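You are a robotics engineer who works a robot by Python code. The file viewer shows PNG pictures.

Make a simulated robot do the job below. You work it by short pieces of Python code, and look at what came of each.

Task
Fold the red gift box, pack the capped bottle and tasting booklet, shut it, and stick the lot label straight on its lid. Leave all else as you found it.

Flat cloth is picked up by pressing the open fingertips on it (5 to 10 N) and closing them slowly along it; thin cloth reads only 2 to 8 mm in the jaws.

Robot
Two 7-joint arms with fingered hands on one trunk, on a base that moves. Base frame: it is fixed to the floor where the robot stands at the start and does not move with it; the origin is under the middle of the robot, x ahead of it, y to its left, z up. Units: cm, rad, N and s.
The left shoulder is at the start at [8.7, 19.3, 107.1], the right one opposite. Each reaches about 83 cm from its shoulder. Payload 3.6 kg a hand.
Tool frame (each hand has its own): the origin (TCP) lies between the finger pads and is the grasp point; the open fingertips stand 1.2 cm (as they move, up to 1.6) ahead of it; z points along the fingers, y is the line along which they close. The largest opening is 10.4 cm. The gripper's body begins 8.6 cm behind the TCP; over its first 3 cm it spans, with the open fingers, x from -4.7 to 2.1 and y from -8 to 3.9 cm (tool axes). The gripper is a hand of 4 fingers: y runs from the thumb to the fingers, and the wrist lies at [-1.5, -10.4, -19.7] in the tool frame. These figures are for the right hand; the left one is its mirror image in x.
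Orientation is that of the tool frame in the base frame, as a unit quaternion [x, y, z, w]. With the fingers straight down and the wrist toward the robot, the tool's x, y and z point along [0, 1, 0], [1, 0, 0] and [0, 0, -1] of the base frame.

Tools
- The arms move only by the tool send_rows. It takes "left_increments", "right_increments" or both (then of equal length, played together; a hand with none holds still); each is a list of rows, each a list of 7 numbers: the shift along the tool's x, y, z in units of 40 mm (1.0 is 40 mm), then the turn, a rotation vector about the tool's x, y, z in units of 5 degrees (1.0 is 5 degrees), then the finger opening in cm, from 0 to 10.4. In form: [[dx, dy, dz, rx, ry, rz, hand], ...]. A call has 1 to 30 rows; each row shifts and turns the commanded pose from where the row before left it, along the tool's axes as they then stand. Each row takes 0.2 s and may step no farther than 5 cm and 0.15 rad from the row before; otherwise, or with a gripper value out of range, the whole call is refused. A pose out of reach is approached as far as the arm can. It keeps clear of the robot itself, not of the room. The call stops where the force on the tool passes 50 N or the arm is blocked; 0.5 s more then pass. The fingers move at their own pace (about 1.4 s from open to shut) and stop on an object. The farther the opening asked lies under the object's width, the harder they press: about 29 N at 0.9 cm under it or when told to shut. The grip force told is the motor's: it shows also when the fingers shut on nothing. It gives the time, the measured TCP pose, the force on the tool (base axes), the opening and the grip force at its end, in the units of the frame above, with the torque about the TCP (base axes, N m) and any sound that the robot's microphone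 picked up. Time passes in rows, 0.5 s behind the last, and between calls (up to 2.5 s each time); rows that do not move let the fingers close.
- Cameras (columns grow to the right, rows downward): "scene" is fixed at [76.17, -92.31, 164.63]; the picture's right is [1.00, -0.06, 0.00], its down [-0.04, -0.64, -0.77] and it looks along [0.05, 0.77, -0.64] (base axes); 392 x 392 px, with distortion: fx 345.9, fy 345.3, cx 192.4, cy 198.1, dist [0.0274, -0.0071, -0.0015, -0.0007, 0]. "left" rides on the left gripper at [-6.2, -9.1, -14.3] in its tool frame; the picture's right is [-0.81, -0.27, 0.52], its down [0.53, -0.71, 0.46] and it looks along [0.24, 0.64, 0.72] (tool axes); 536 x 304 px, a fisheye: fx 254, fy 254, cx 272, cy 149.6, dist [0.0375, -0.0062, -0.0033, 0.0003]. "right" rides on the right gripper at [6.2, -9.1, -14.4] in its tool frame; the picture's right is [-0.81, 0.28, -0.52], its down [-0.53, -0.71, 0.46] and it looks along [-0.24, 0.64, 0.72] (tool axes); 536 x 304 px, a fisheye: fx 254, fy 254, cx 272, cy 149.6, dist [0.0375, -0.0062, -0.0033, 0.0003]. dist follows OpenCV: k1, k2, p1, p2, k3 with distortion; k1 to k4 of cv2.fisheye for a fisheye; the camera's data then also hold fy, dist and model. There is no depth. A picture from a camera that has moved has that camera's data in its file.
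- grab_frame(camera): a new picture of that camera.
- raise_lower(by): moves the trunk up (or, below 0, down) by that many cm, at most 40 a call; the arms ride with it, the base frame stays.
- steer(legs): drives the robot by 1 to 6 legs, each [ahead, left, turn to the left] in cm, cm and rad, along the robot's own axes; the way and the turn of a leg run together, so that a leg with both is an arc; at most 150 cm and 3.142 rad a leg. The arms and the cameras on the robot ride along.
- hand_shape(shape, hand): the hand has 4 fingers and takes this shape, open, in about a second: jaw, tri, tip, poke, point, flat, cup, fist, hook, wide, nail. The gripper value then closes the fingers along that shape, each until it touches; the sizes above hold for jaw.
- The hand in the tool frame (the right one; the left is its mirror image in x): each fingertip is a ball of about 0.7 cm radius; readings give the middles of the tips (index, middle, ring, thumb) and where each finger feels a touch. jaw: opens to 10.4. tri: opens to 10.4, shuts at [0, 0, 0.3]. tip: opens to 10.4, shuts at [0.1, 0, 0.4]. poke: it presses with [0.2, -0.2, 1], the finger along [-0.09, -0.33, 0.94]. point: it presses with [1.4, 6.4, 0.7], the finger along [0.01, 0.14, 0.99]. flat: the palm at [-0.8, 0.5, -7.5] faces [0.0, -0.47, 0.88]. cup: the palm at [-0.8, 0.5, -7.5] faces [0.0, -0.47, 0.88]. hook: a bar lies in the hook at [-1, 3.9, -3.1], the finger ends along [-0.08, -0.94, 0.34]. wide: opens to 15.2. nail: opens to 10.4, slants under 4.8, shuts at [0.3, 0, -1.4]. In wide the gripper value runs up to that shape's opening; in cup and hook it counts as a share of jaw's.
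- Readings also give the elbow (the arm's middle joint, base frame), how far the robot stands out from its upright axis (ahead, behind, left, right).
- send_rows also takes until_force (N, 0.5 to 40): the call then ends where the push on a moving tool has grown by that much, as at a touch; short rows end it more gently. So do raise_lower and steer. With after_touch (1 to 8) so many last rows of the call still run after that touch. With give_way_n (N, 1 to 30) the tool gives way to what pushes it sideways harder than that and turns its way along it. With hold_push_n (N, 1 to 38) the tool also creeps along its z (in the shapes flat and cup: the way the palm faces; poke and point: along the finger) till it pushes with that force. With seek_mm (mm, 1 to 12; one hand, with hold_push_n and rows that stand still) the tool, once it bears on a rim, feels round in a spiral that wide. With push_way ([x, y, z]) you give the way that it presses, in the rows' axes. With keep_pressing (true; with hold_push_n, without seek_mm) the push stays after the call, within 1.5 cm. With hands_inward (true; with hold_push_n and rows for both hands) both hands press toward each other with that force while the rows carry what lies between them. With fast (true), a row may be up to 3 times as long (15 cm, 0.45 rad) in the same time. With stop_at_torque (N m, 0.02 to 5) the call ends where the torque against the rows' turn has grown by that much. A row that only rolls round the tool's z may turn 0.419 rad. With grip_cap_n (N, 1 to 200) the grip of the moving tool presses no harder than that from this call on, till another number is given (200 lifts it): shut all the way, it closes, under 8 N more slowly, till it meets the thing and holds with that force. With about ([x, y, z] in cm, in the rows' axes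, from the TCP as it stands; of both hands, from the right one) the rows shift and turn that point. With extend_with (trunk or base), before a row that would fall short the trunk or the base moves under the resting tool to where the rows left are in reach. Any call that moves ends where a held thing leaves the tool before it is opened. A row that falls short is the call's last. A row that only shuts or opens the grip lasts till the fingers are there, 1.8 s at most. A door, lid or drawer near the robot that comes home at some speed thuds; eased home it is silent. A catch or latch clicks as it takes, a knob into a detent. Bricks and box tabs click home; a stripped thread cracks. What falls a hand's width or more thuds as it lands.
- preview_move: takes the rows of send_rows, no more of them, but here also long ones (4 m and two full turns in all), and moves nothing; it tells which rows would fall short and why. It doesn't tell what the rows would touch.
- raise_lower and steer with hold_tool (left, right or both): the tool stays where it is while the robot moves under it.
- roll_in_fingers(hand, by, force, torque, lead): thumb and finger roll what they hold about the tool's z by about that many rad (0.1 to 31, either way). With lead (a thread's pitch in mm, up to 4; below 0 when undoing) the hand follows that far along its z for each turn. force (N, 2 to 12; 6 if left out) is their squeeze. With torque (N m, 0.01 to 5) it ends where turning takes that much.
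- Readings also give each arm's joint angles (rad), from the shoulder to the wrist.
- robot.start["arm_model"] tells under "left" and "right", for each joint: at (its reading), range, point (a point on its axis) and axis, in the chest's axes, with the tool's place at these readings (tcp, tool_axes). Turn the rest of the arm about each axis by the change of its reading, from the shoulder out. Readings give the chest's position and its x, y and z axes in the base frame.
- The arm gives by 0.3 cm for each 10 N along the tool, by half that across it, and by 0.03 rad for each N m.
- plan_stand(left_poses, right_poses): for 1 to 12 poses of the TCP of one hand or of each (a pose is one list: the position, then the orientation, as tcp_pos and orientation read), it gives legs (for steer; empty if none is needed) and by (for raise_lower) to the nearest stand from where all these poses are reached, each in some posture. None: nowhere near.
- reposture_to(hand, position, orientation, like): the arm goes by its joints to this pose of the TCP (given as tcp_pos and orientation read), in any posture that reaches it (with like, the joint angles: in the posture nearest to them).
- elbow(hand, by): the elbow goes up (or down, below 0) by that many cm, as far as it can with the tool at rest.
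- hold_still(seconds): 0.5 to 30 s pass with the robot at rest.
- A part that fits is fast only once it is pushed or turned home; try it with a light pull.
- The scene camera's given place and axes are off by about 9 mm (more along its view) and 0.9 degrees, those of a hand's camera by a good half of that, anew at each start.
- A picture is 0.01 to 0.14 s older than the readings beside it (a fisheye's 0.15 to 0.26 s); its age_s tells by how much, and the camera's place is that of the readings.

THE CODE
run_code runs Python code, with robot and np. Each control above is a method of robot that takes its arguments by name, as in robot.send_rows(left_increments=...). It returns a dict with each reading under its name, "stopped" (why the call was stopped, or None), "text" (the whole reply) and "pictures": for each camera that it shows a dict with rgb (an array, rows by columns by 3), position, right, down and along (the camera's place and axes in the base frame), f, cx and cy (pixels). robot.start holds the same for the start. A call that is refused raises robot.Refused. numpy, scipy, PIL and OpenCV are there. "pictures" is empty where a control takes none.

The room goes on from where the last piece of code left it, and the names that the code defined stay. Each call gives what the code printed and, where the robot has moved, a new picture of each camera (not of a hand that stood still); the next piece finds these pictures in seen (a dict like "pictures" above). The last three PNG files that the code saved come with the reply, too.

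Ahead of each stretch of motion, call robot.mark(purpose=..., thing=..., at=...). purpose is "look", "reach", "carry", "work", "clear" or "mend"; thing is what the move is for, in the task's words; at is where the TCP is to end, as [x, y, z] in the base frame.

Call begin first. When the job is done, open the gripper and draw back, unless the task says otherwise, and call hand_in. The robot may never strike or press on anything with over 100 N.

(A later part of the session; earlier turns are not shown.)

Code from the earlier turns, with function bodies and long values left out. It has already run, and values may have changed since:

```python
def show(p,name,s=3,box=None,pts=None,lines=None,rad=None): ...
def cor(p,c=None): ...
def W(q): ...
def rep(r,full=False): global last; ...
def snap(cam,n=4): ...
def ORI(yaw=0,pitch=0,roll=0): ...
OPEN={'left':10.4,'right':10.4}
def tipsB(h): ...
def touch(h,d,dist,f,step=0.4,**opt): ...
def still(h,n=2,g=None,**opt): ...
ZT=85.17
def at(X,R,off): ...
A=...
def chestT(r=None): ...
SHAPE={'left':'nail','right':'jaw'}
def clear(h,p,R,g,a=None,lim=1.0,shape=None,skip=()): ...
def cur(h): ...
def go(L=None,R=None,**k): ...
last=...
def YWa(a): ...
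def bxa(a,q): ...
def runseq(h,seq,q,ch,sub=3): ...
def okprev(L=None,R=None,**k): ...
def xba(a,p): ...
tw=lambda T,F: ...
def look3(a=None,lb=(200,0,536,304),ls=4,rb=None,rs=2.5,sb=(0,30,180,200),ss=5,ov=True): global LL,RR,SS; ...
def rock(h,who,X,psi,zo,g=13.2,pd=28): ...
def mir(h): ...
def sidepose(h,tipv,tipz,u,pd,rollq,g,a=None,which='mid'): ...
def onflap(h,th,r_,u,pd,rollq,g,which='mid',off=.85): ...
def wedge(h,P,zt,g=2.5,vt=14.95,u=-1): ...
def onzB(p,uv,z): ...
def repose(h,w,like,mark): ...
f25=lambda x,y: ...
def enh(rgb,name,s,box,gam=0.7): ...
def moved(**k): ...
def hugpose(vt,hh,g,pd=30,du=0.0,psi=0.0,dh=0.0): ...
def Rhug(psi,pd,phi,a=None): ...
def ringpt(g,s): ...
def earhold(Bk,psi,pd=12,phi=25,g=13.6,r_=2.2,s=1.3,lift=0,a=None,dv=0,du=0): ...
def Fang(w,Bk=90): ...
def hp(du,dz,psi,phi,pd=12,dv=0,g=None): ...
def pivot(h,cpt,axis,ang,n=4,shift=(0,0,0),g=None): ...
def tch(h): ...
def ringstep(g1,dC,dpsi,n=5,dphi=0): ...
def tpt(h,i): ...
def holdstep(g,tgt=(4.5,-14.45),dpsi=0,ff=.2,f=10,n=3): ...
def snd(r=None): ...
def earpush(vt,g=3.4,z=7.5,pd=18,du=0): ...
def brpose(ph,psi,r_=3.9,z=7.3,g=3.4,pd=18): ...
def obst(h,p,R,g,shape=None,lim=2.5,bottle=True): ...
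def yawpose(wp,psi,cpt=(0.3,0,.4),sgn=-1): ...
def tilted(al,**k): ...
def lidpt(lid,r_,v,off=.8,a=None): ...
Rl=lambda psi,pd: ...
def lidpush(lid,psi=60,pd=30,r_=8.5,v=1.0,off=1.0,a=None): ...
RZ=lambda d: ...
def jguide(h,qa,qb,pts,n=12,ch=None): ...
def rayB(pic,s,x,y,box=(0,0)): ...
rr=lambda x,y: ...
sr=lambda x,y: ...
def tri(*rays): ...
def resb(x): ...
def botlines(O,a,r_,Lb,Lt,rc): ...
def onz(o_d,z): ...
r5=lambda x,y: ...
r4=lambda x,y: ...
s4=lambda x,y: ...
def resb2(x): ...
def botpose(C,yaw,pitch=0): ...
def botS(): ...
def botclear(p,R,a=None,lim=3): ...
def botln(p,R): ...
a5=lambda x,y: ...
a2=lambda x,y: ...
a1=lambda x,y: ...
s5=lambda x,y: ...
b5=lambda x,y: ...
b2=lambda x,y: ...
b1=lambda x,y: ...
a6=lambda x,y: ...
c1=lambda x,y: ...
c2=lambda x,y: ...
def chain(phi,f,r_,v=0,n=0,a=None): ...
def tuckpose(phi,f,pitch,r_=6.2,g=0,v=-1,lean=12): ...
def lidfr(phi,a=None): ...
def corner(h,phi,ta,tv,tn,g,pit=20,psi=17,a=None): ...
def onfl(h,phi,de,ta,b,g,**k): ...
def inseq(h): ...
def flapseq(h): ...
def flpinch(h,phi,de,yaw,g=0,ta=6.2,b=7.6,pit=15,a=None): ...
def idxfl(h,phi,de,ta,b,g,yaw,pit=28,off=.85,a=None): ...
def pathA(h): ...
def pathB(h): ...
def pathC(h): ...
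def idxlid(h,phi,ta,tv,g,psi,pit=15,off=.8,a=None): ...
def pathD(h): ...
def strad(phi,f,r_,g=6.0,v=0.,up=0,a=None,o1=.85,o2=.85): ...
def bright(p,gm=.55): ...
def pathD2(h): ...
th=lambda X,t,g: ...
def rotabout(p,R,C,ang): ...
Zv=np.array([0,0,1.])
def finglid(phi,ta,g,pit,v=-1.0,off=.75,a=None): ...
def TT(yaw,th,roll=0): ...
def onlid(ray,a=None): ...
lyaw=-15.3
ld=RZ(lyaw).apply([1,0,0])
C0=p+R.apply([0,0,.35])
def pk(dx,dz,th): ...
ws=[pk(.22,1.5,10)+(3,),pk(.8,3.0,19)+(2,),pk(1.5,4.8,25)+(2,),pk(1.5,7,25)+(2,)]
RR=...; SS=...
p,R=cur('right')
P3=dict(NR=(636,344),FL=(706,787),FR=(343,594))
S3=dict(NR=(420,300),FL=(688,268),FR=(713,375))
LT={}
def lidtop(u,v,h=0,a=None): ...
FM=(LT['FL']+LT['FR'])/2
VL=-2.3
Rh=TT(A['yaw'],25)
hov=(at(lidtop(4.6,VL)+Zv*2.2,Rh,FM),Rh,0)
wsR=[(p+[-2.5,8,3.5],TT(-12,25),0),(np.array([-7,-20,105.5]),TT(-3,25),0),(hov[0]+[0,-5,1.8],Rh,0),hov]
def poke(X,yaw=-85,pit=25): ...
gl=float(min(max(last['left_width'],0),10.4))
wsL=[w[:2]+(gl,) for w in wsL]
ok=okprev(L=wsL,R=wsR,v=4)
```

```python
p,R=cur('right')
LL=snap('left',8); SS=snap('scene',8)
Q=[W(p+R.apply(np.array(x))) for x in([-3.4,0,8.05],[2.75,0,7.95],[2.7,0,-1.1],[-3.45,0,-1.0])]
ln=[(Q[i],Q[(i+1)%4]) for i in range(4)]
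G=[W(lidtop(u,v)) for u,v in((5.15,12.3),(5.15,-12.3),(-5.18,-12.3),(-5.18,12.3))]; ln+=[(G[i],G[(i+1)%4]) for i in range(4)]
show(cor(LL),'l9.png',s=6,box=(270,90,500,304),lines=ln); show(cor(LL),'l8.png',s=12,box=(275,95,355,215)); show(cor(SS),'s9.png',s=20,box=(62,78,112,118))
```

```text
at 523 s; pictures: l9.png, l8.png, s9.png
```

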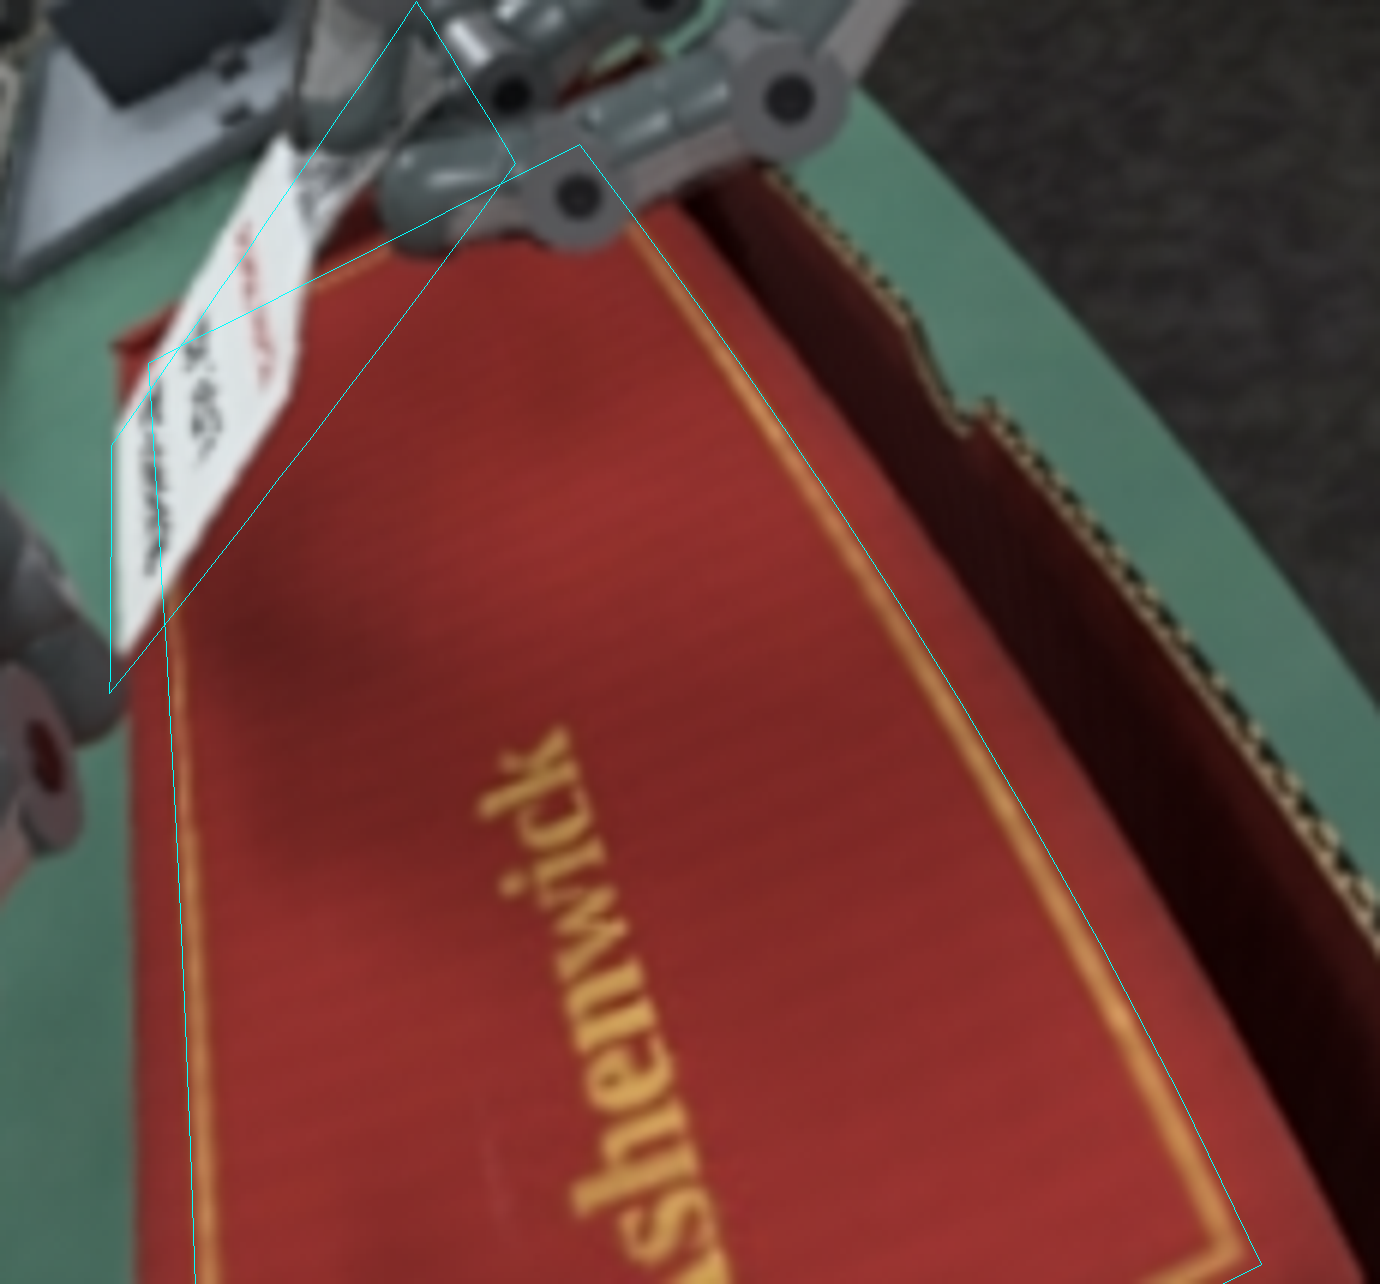

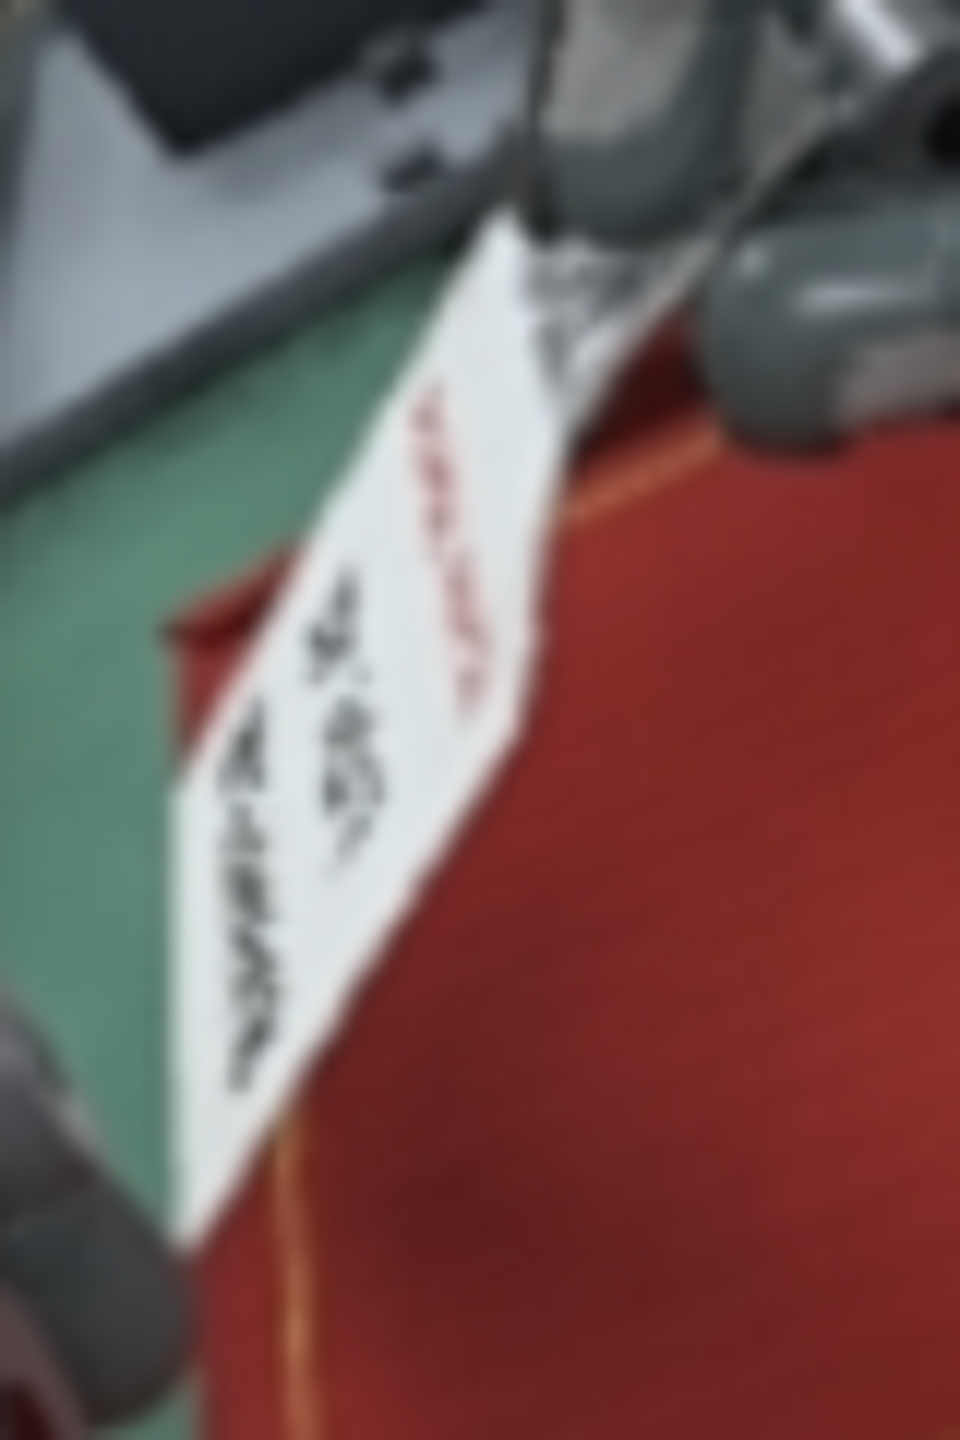

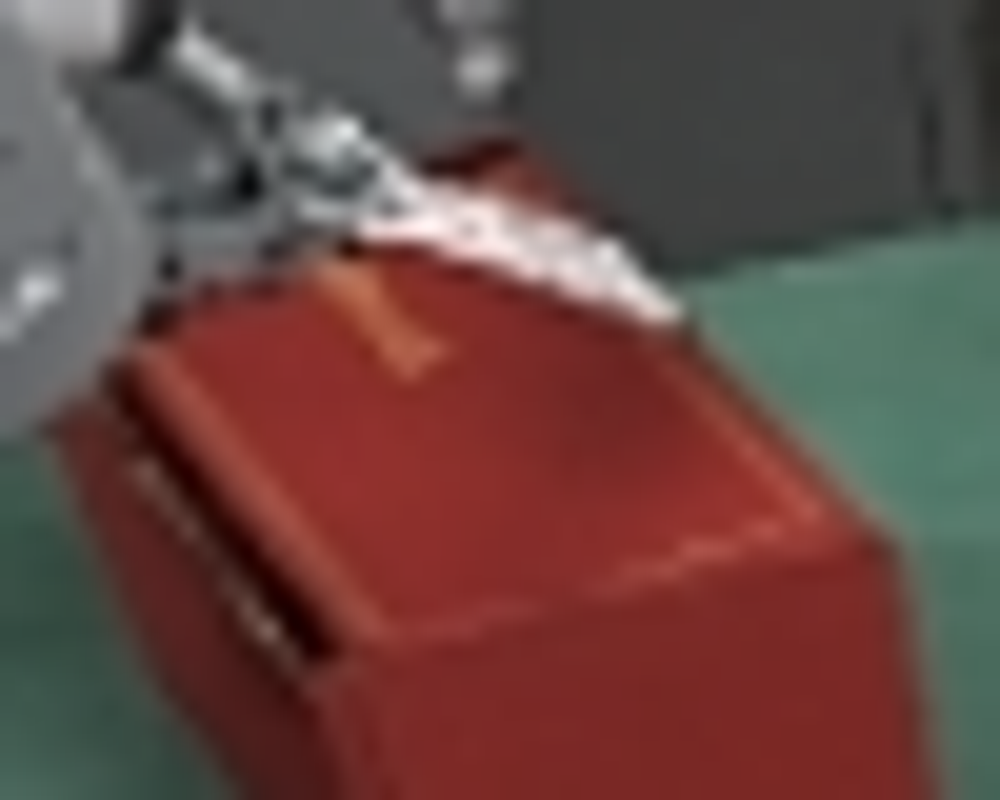

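```python
rl={'FL':rayB(LL,12,178,1260,(275,95)),'FR':rayB(LL,12,176,793,(275,95))}; rs={'FL':rayB(SS,20,612,238,(62,78)),'FR':rayB(SS,20,688,318,(62,78))}
for k in rl: t=tri(rl[k],rs[k]); print(k,xba(A,t[0]).round(2),t[1],'tool',R.inv().apply(t[0]-p).round(2))
for z in(13.8,14.0,14.2,14.4):
    a_,b_=[xba(A,onz(rl[k],ZT+z)) for k in('FL','FR')]; print(z,a_.round(2),b_.round(2),'len %.2f yaw %.1f'%(np.linalg.norm(a_-b_),np.degrees(np.arctan2(-(a_-b_)[0],(a_-b_)[1]))))
for nm,pts in(('back gold',((171,600),(190,900),(208,1275))),('front gold',((632,228),(940,690),(1237,1252))),('back edge',((130,740),(135,1275)))):
    X=np.array([xba(A,onlid(rayB(LL,6,x,y,(270,90)))) for x,y in pts]); print(nm,X.round(2).tolist(),'yaw %.2f'%np.degrees(np.arctan2(-(X[-1]-X[0])[0],(X[-1]-X[0])[1])))
print(xba(A,p),(YWa(A).inv()*R).as_matrix().round(3))
```

```text
FL [ 4.55  0.01 13.69] [0.03, 0.03] tool [-2.55  0.2   8.08]
FR [ 4.45 -5.97 13.81] [0.02, 0.02] tool [3.43 0.1  7.93]
13.8 [ 4.52  0.14 13.8 ] [ 4.43 -5.98 13.8 ] len 6.11 yaw -0.8
14.0 [ 4.38  0.41 14.  ] [ 4.3 -5.6 14. ] len 6.01 yaw -0.8
14.2 [ 4.25  0.68 14.2 ] [ 4.17 -5.22 14.2 ] len 5.91 yaw -0.8
14.4 [ 4.12  0.96 14.4 ] [ 4.04 -4.85 14.4 ] len 5.81 yaw -0.8
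back gold [[4.99, -4.01, 11.39], [4.98, 2.67, 11.39], [4.98, 8.39, 11.39]] yaw 0.05
front gold [[-5.03, -8.35, 10.59], [-5.05, 4.4, 10.59], [-5.04, 12.08, 10.59]] yaw 0.03
back edge [[5.86, -1.01, 11.46], [5.91, 8.15, 11.47]] yaw -0.32
[-2.68 -2.54 17.29] [[-0.   -0.42  0.91]
 [-1.    0.01 -0.  ]
 [-0.01 -0.91 -0.42]]
at 523 s; pictures: none, as the robot has not moved
```

```python
p,R=cur('right'); FMw=bxa(A,[4.45,-2.85,13.85]); off=R.inv().apply(FMw-p)
R2=RZ(1.0)*R; p2=at(lidtop(4.5,-2.35),R2,off)
wsR=[(p2+Zv*1.0,R2,0),(p2-Zv*.35,R2,0,2)]
wsL=[poke(lidtop(3.6,-1.5,3.2)),poke(lidtop(3.55,-2.35,1.6))]
print(clear('right',wsR[-1][0],R2,0,dict(A,tuck=80),1.5,'wide'))
ok=okprev(L=wsL,R=wsR,v=1.5); print(ok)
if ok[0]:
    r=go(L=wsL,R=wsR,v=1.5,mark=('carry','lot label','R'))
    tch('left'); print(xba(A,cur('right')[0]))
    LL=snap('left'); SS=snap('scene'); show(cor(LL),'l9.png',s=5,box=(200,40,460,260)); show(cor(SS),'s9.png',s=20,box=(62,78,112,118))
```

```text
{'F:middletip': 0.7, 'F:middle': 0.7}
(True, 7, 'every row is in reach')
t 524.5 stopped: None
left B [-1.02  3.63 99.1 ] z [ 0.04 -0.42 -0.91] y [ 0.09 -0.9   0.42] F [ 0.2  -0.98  0.6 ] w 0.0 g 0.2 q [1.763, 0.463, -0.71, 1.464, 1.756, -1.293, -0.656]
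right B [-7.24  3.2  99.69] z [ 0.91  0.04 -0.42] y [-0.42 -0.01 -0.91] F [-0.08 -0.4  -0.2 ] w 0.0 g 9.9 q [2.351, 0.393, -1.421, 2.042, -1.806, 1.695, 1.573]
  | right_touch: [[0.59, -0.09, 0.25], [-1.1, -0.12, 0.19], -, [0.1, -0.08, 0.29]]
  | left joints allow a turn about the tool's z of: [1.222, -3.84]
  | right joints allow a turn about the tool's z of: [1.92, -3.142]
  | stops so far: 1, the hardest at 55 N
[[3.48, -2.04, 13.68], [4.35, 0.66, 18.04], [5.88, 1.38, 18.74], [2.9, 0.14, 17.54]]
[-2.58 -2.13 14.52]
at 524 s; pictures: scene, right, left, l9.png, s9.png
```

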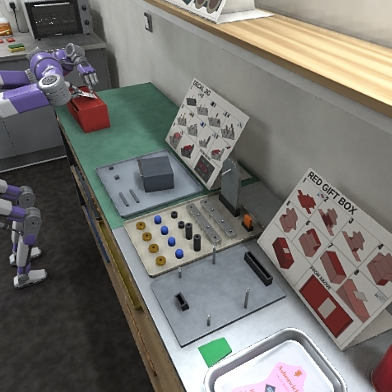

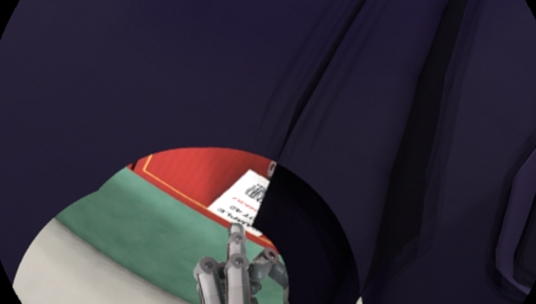

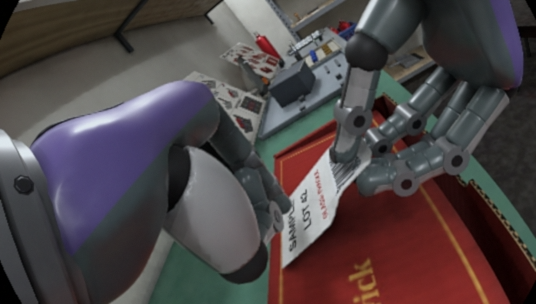

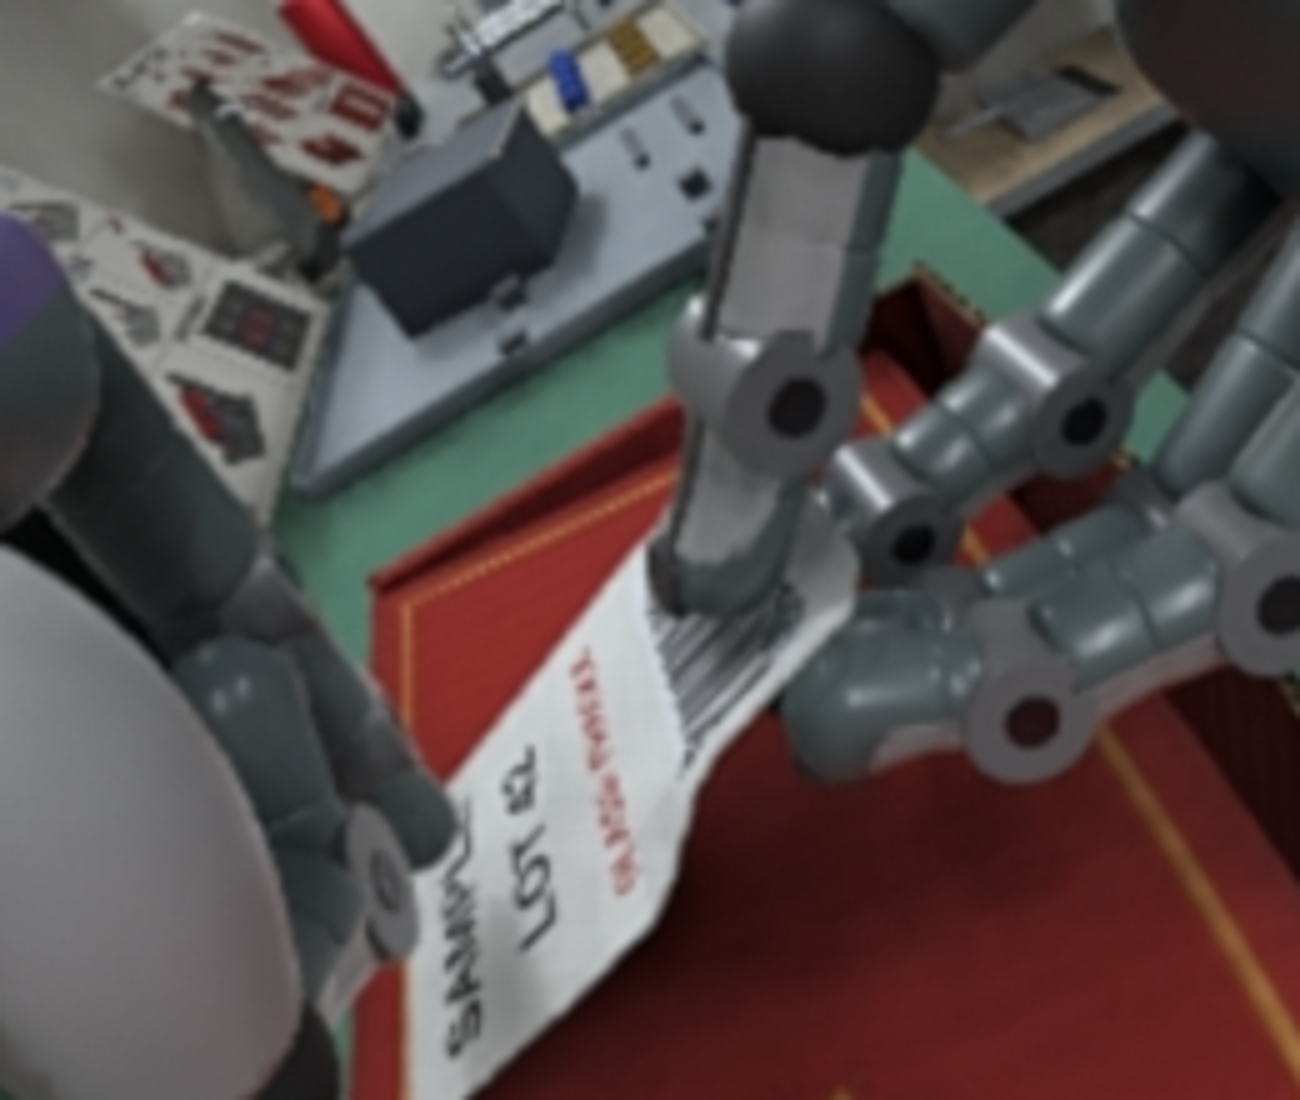

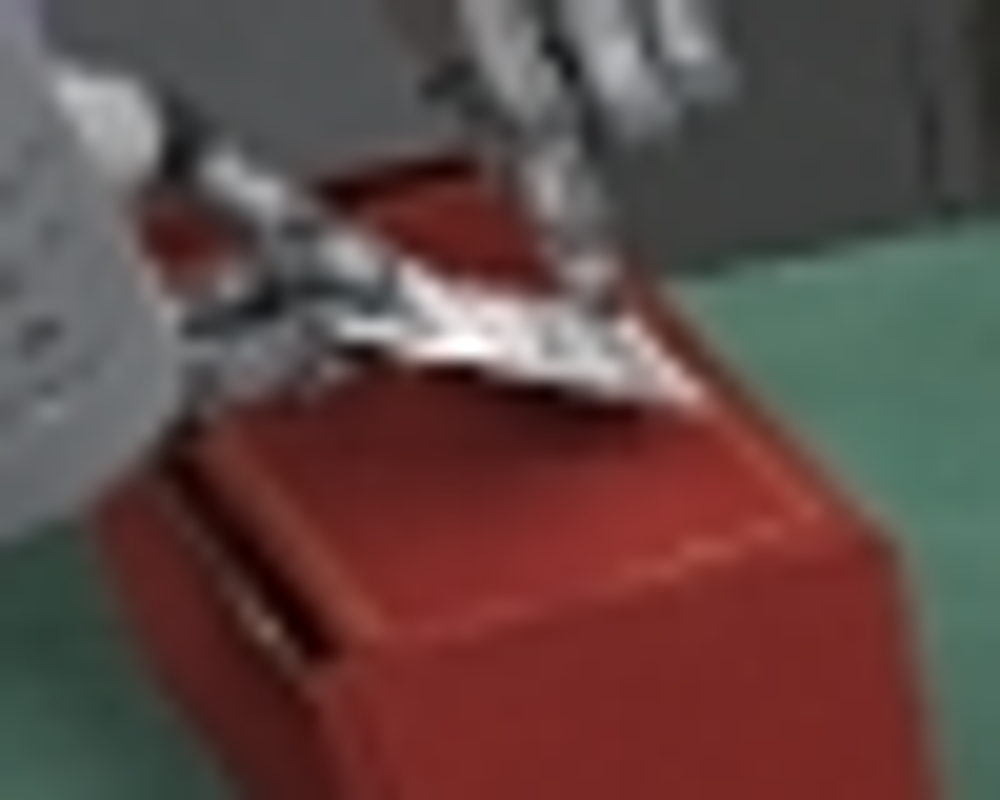

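```python
RR=snap('right',8); LL=snap('left',8)
show(cor(RR),'r9.png',s=8,box=(125,140,295,265)); show(cor(LL),'l9.png',s=8,box=(250,140,390,304))
```

```text
at 524 s; pictures: r9.png, l9.png
```

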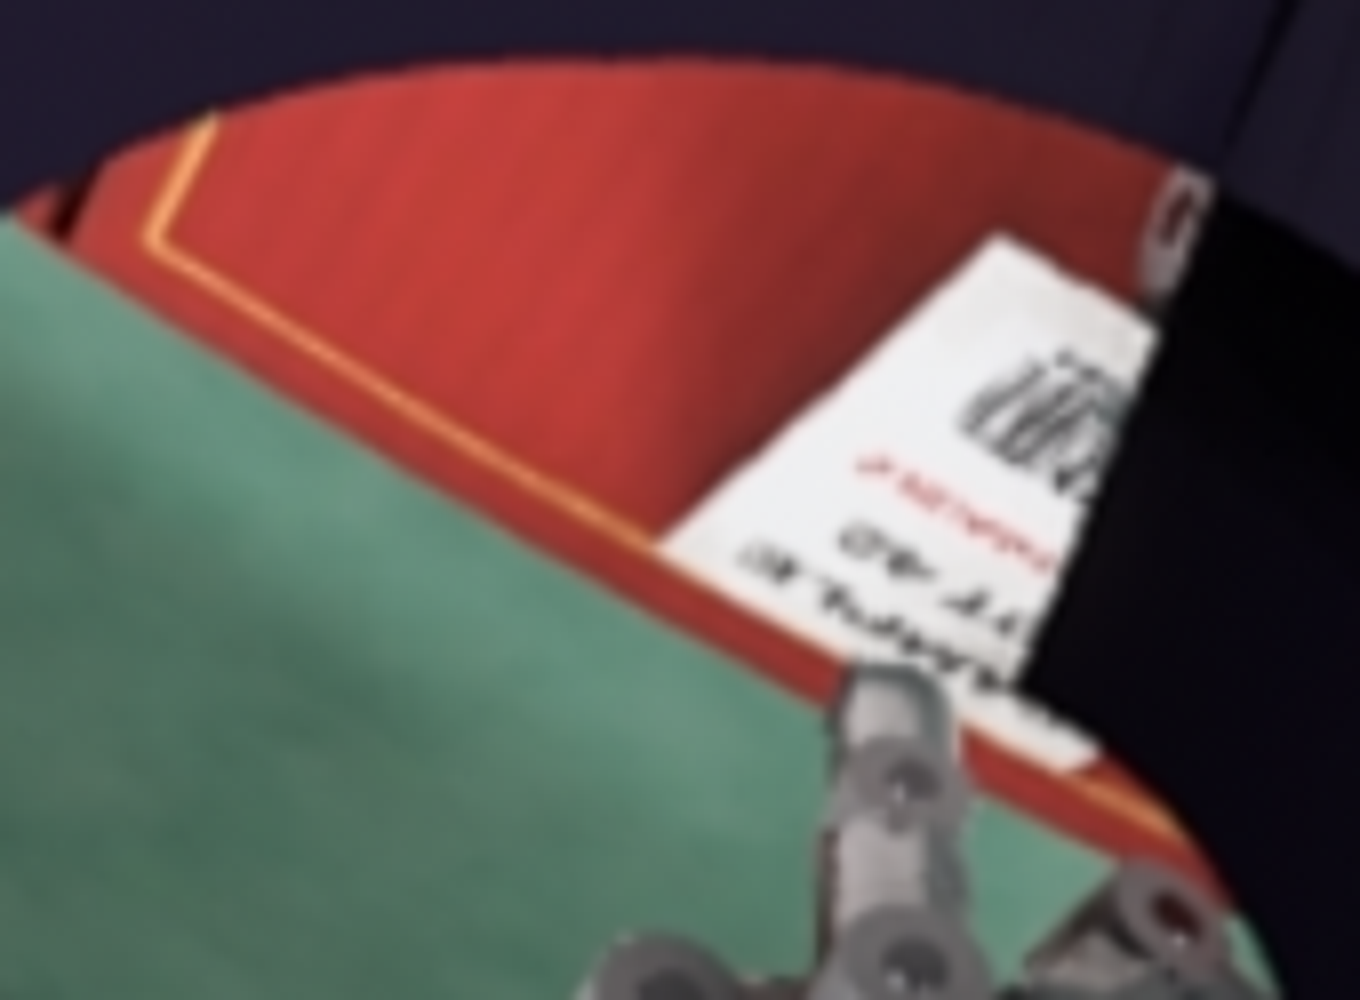

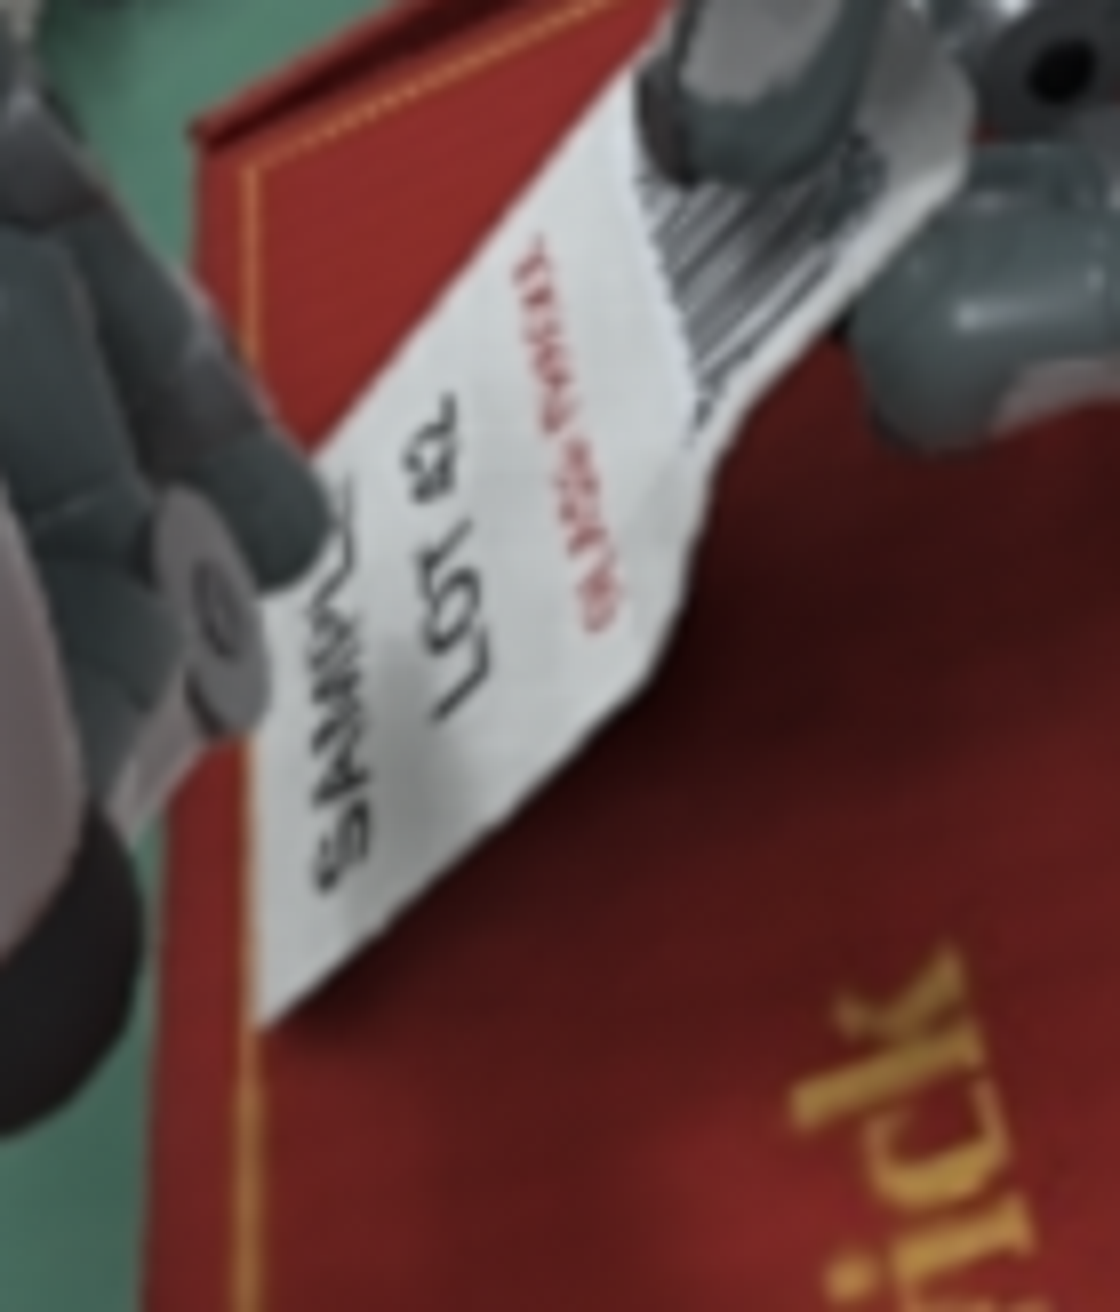

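```python
RB=(125,140); LB_=(250,140)
t=tri(rayB(RR,8,1068,774,RB),rayB(LL,8,260,1035,LB_)); print('FL',xba(A,t[0]).round(2),t[1])
t=tri(rayB(RR,8,148,243,RB),rayB(LL,8,250,168,LB_)); print('gold corner',xba(A,t[0]).round(2),t[1])
for nm,(x,y) in dict(FR=(655,549),FL=(1068,774),g0=(148,243),g1=(600,515),g2=(1170,828),g3=(212,118)).items(): print(nm,xba(A,onlid(rayB(RR,8,x,y,RB))).round(2))
for nm,(x,y) in dict(FL=(260,1035),g0=(250,168),g1=(250,1100),g2=(248,1300)).items(): print('L',nm,xba(A,onlid(rayB(LL,8,x,y,LB_))).round(2))
for z in(14.4,14.8,15.2): print('NR',xba(A,onz(rayB(RR,8,998,230,RB),ZT+z)).round(2))
```

```text
FL [ 4.73  1.25 11.57] [0.19, 0.19]
gold corner [  5.   -11.96  11.4 ] [0.17, 0.17]
FR [ 5.15 -4.81 11.41]
FL [ 5.13  1.38 11.41]
g0 [  5.22 -11.99  11.41]
g1 [ 5.12 -5.61 11.41]
g2 [ 5.16  3.06 11.41]
g3 [  3.2  -11.99  11.25]
L FL [ 4.64  1.21 11.37]
L g0 [  4.81 -11.77  11.38]
L g1 [ 4.73  1.8  11.37]
L g2 [ 4.73  3.55 11.37]
NR [-3.01 -4.81 14.4 ]
NR [-3.24 -4.92 14.8 ]
NR [-3.47 -5.02 15.2 ]
at 524 s; pictures: none, as the robot has not moved
```

```python
w=poke(lidtop(3.75,-1.9,0)); robot.mark(purpose='work',thing='lot label',at=[round(float(x),1) for x in W(w[0])])
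p,R=cur('left'); d=w[0]-p; print(d)
r=touch('left',d,np.linalg.norm(d)+.4,3,step=.25); tch('left')
RR=snap('right'); LL=snap('left')
show(cor(RR),'r9.png',s=8,box=(125,140,295,265)); show(cor(LL),'l9.png',s=6,box=(230,90,430,304))
```

```text
[ 0.27  0.18 -1.64]
t 526.9 stopped: stopped in row 9 (left hand): the force on the tool changed by as much as was asked; the commanded pose now lies on the row's line, as far along as the tool got
left B [-0.92  3.68 97.38] z [ 0.04 -0.42 -0.91] y [ 0.09 -0.9   0.42] F [-0.65  0.74  1.4 ] w 0.0 g 0.1 q [1.728, 0.464, -0.71, 1.457, 1.749, -1.283, -0.689]
right B [-7.2   3.18 99.67] z [ 0.91  0.04 -0.42] y [-0.42 -0.01 -0.91] F [ 0.85  0.16 -1.3 ] w 0.0 g 10.2 q [2.351, 0.394, -1.421, 2.04, -1.808, 1.695, 1.573]
  | left_touch: [[-0.34, -0.15, 0.88], -, -, -]
  | right_touch: [[0.63, -0.2, 0.42], [-1.09, -0.15, 0.33], -, [0.03, -0.21, 0.29]]
  | left joints allow a turn about the tool's z of: [1.222, -3.84]
  | stops so far: 1, the hardest at 55 N
  | stopped in row 9 (left hand): the force on the tool changed by as much as was asked; the commanded pose now lies on the row's line, as far along as the tool got
left touch [ 3.42 -2.03 11.35]
[[3.58, -1.99, 11.96], [4.46, 0.71, 16.32], [5.98, 1.43, 17.02], [3.0, 0.19, 15.82]]
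at 527 s; pictures: scene, left, r9.png, l9.png
```

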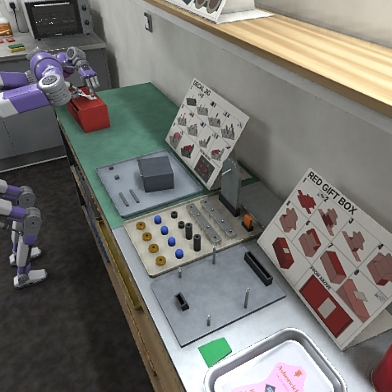

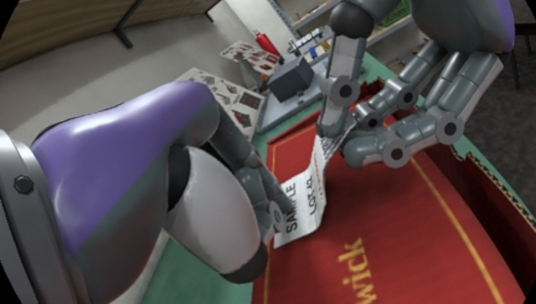

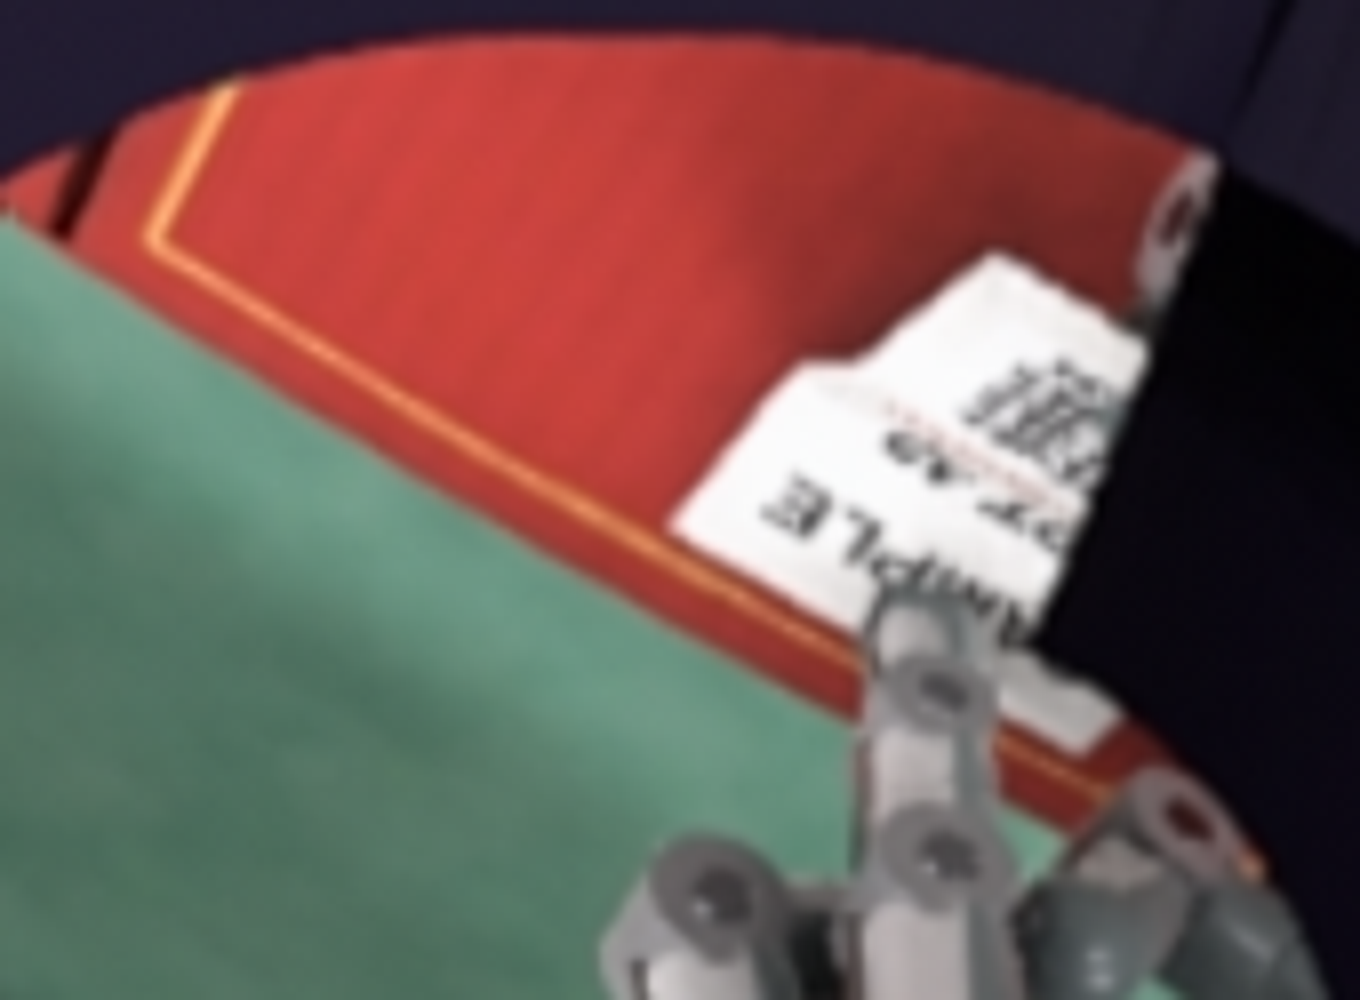

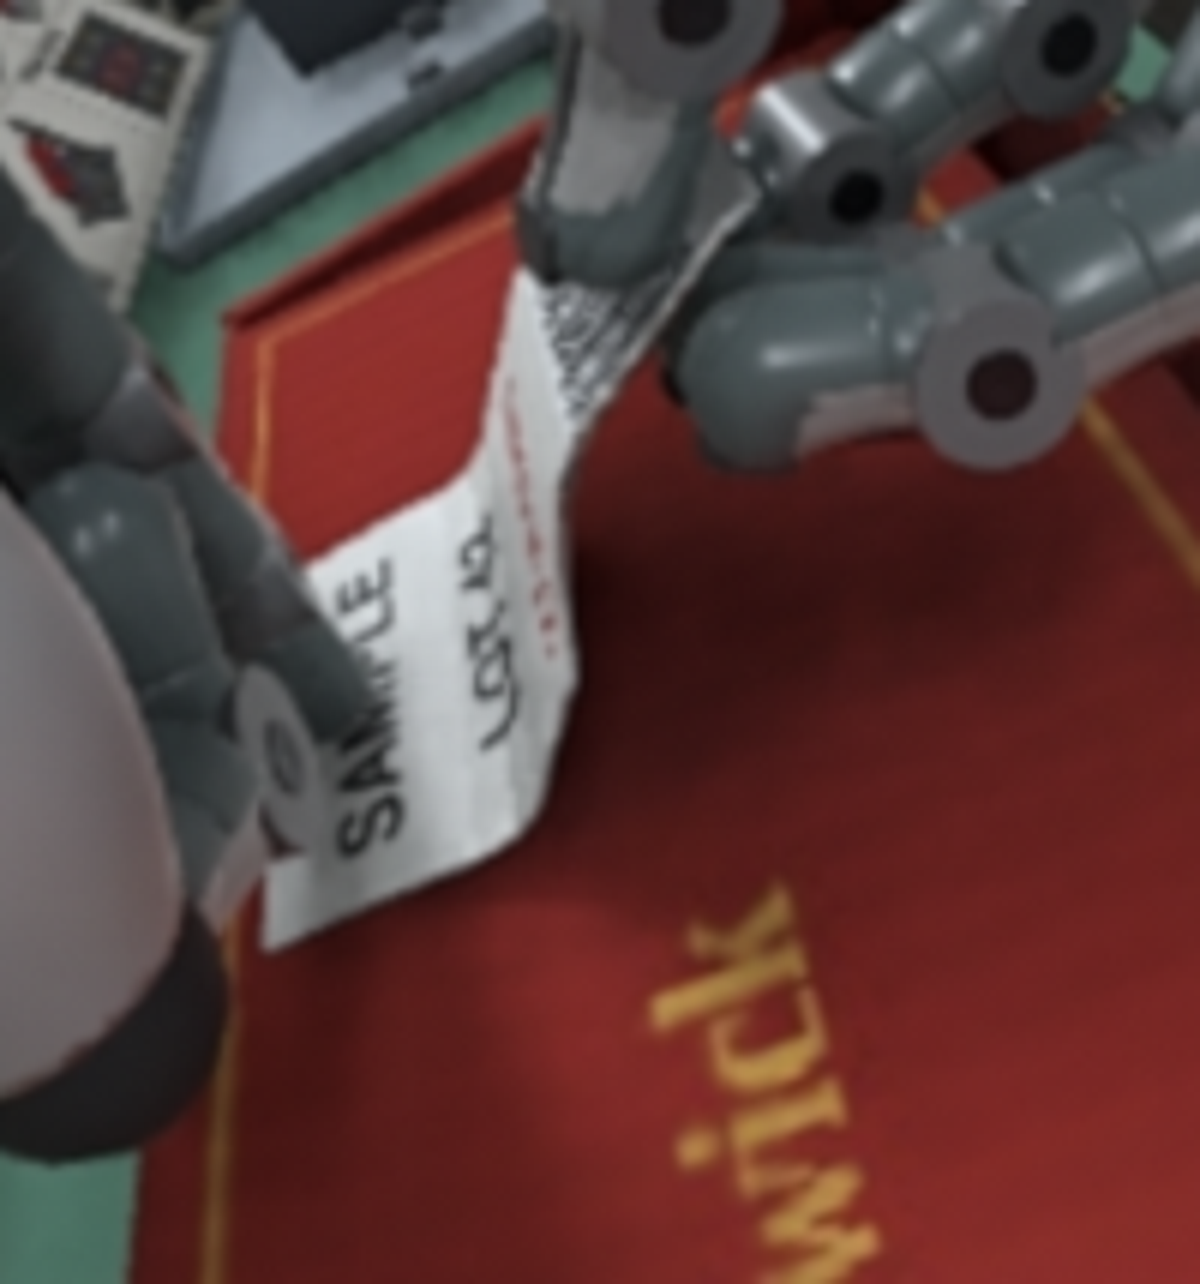

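```python
r=still('left',4,hold_push_n=4,keep_pressing=True)
p,R=cur('right'); Ub=YWa(A).apply([1,0,0])
ws=[(p+R.apply([0,-.45,0])-Ub*.3,R,1.8,3),(p-Ub*2.2+Zv*.3,R,2.0,2),(p-Ub*5+Zv*1.2,R,2.0,2)]
for w in ws: print(clear('right',*w[:3],dict(A,tuck=80),1.5,'wide'))
ok=okprev(R=ws,v=1.2); print(ok)
if ok[0]:
    r=go(R=ws,v=1.2,mark=('clear','lot label','R'))
    RR=snap('right'); LL=snap('left')
    show(cor(RR),'r9.png',s=2.5); show(cor(LL),'l9.png',s=6,box=(230,90,460,304))
```

```text
t 528.0 stopped: None
left B [-0.83  3.78 97.35] z [ 0.04 -0.42 -0.91] y [ 0.09 -0.9   0.42] F [-0.51  0.57  4.2 ] w 0.0 g 0.0 q [1.728, 0.463, -0.71, 1.456, 1.749, -1.281, -0.693]
right B [-7.16  3.09 99.42] z [ 0.91  0.04 -0.42] y [-0.42 -0.01 -0.91] F [ 1.63 -0.76 -1.5 ] w 0.0 g 9.5 q [2.351, 0.394, -1.422, 2.04, -1.808, 1.695, 1.571]
  | left_mean force: [-0.67, -0.21, 2.51]
  | left_still pressing with: 4
  | left_touch: [[-0.47, 0.23, 1.01], -, -, -]
  | right_mean force: [0.95, 0.12, -1.01]
  | right_touch: [[0.62, -0.07, 0.41], [-1.06, -0.14, 0.3], -, [-0.06, -0.23, 0.18]]
  | left joints allow a turn about the tool's z of: [1.222, -3.84]
  | stops so far: 1, the hardest at 55 N
{'F:middle': 0.5, 'F:middletip': 0.5, 'F:ringtip': 1.3, 'F:ring': 1.3, 'F:indextip': 1.4, 'F:index': 1.4}
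{'F:middletip': 0.6, 'F:indextip': 1.0, 'F:ringtip': 1.0, 'F:index': 1.4, 'F:ring': 1.5}
{}
(True, 9, 'every row is in reach')
t 530.2 stopped: None
left B [-0.85  3.6  97.23] z [ 0.04 -0.42 -0.91] y [ 0.09 -0.9   0.42] F [-0.42 -1.13  3.  ] w 0.0 g 0.0 q [1.728, 0.464, -0.709, 1.457, 1.749, -1.281, -0.693]
right B [-12.26   3.04 100.75] z [ 0.91  0.04 -0.42] y [-0.42 -0.01 -0.91] F [0.27 0.1  0.7 ] w 2.22 g 0.1 q [2.454, 0.391, -1.428, 2.183, -1.693, 1.705, 1.733]
  | left_still pressing with: 4
  | left_touch: [[-0.07, 0.1, 0.9], -, -, -]
  | right_touch: [[0.67, 1.21, 0.35], -, -, -]
  | right joints allow a turn about the tool's z of: [1.222, -2.269]
  | stops so far: 1, the hardest at 55 N
at 531 s; pictures: scene, right, r9.png, l9.png
```

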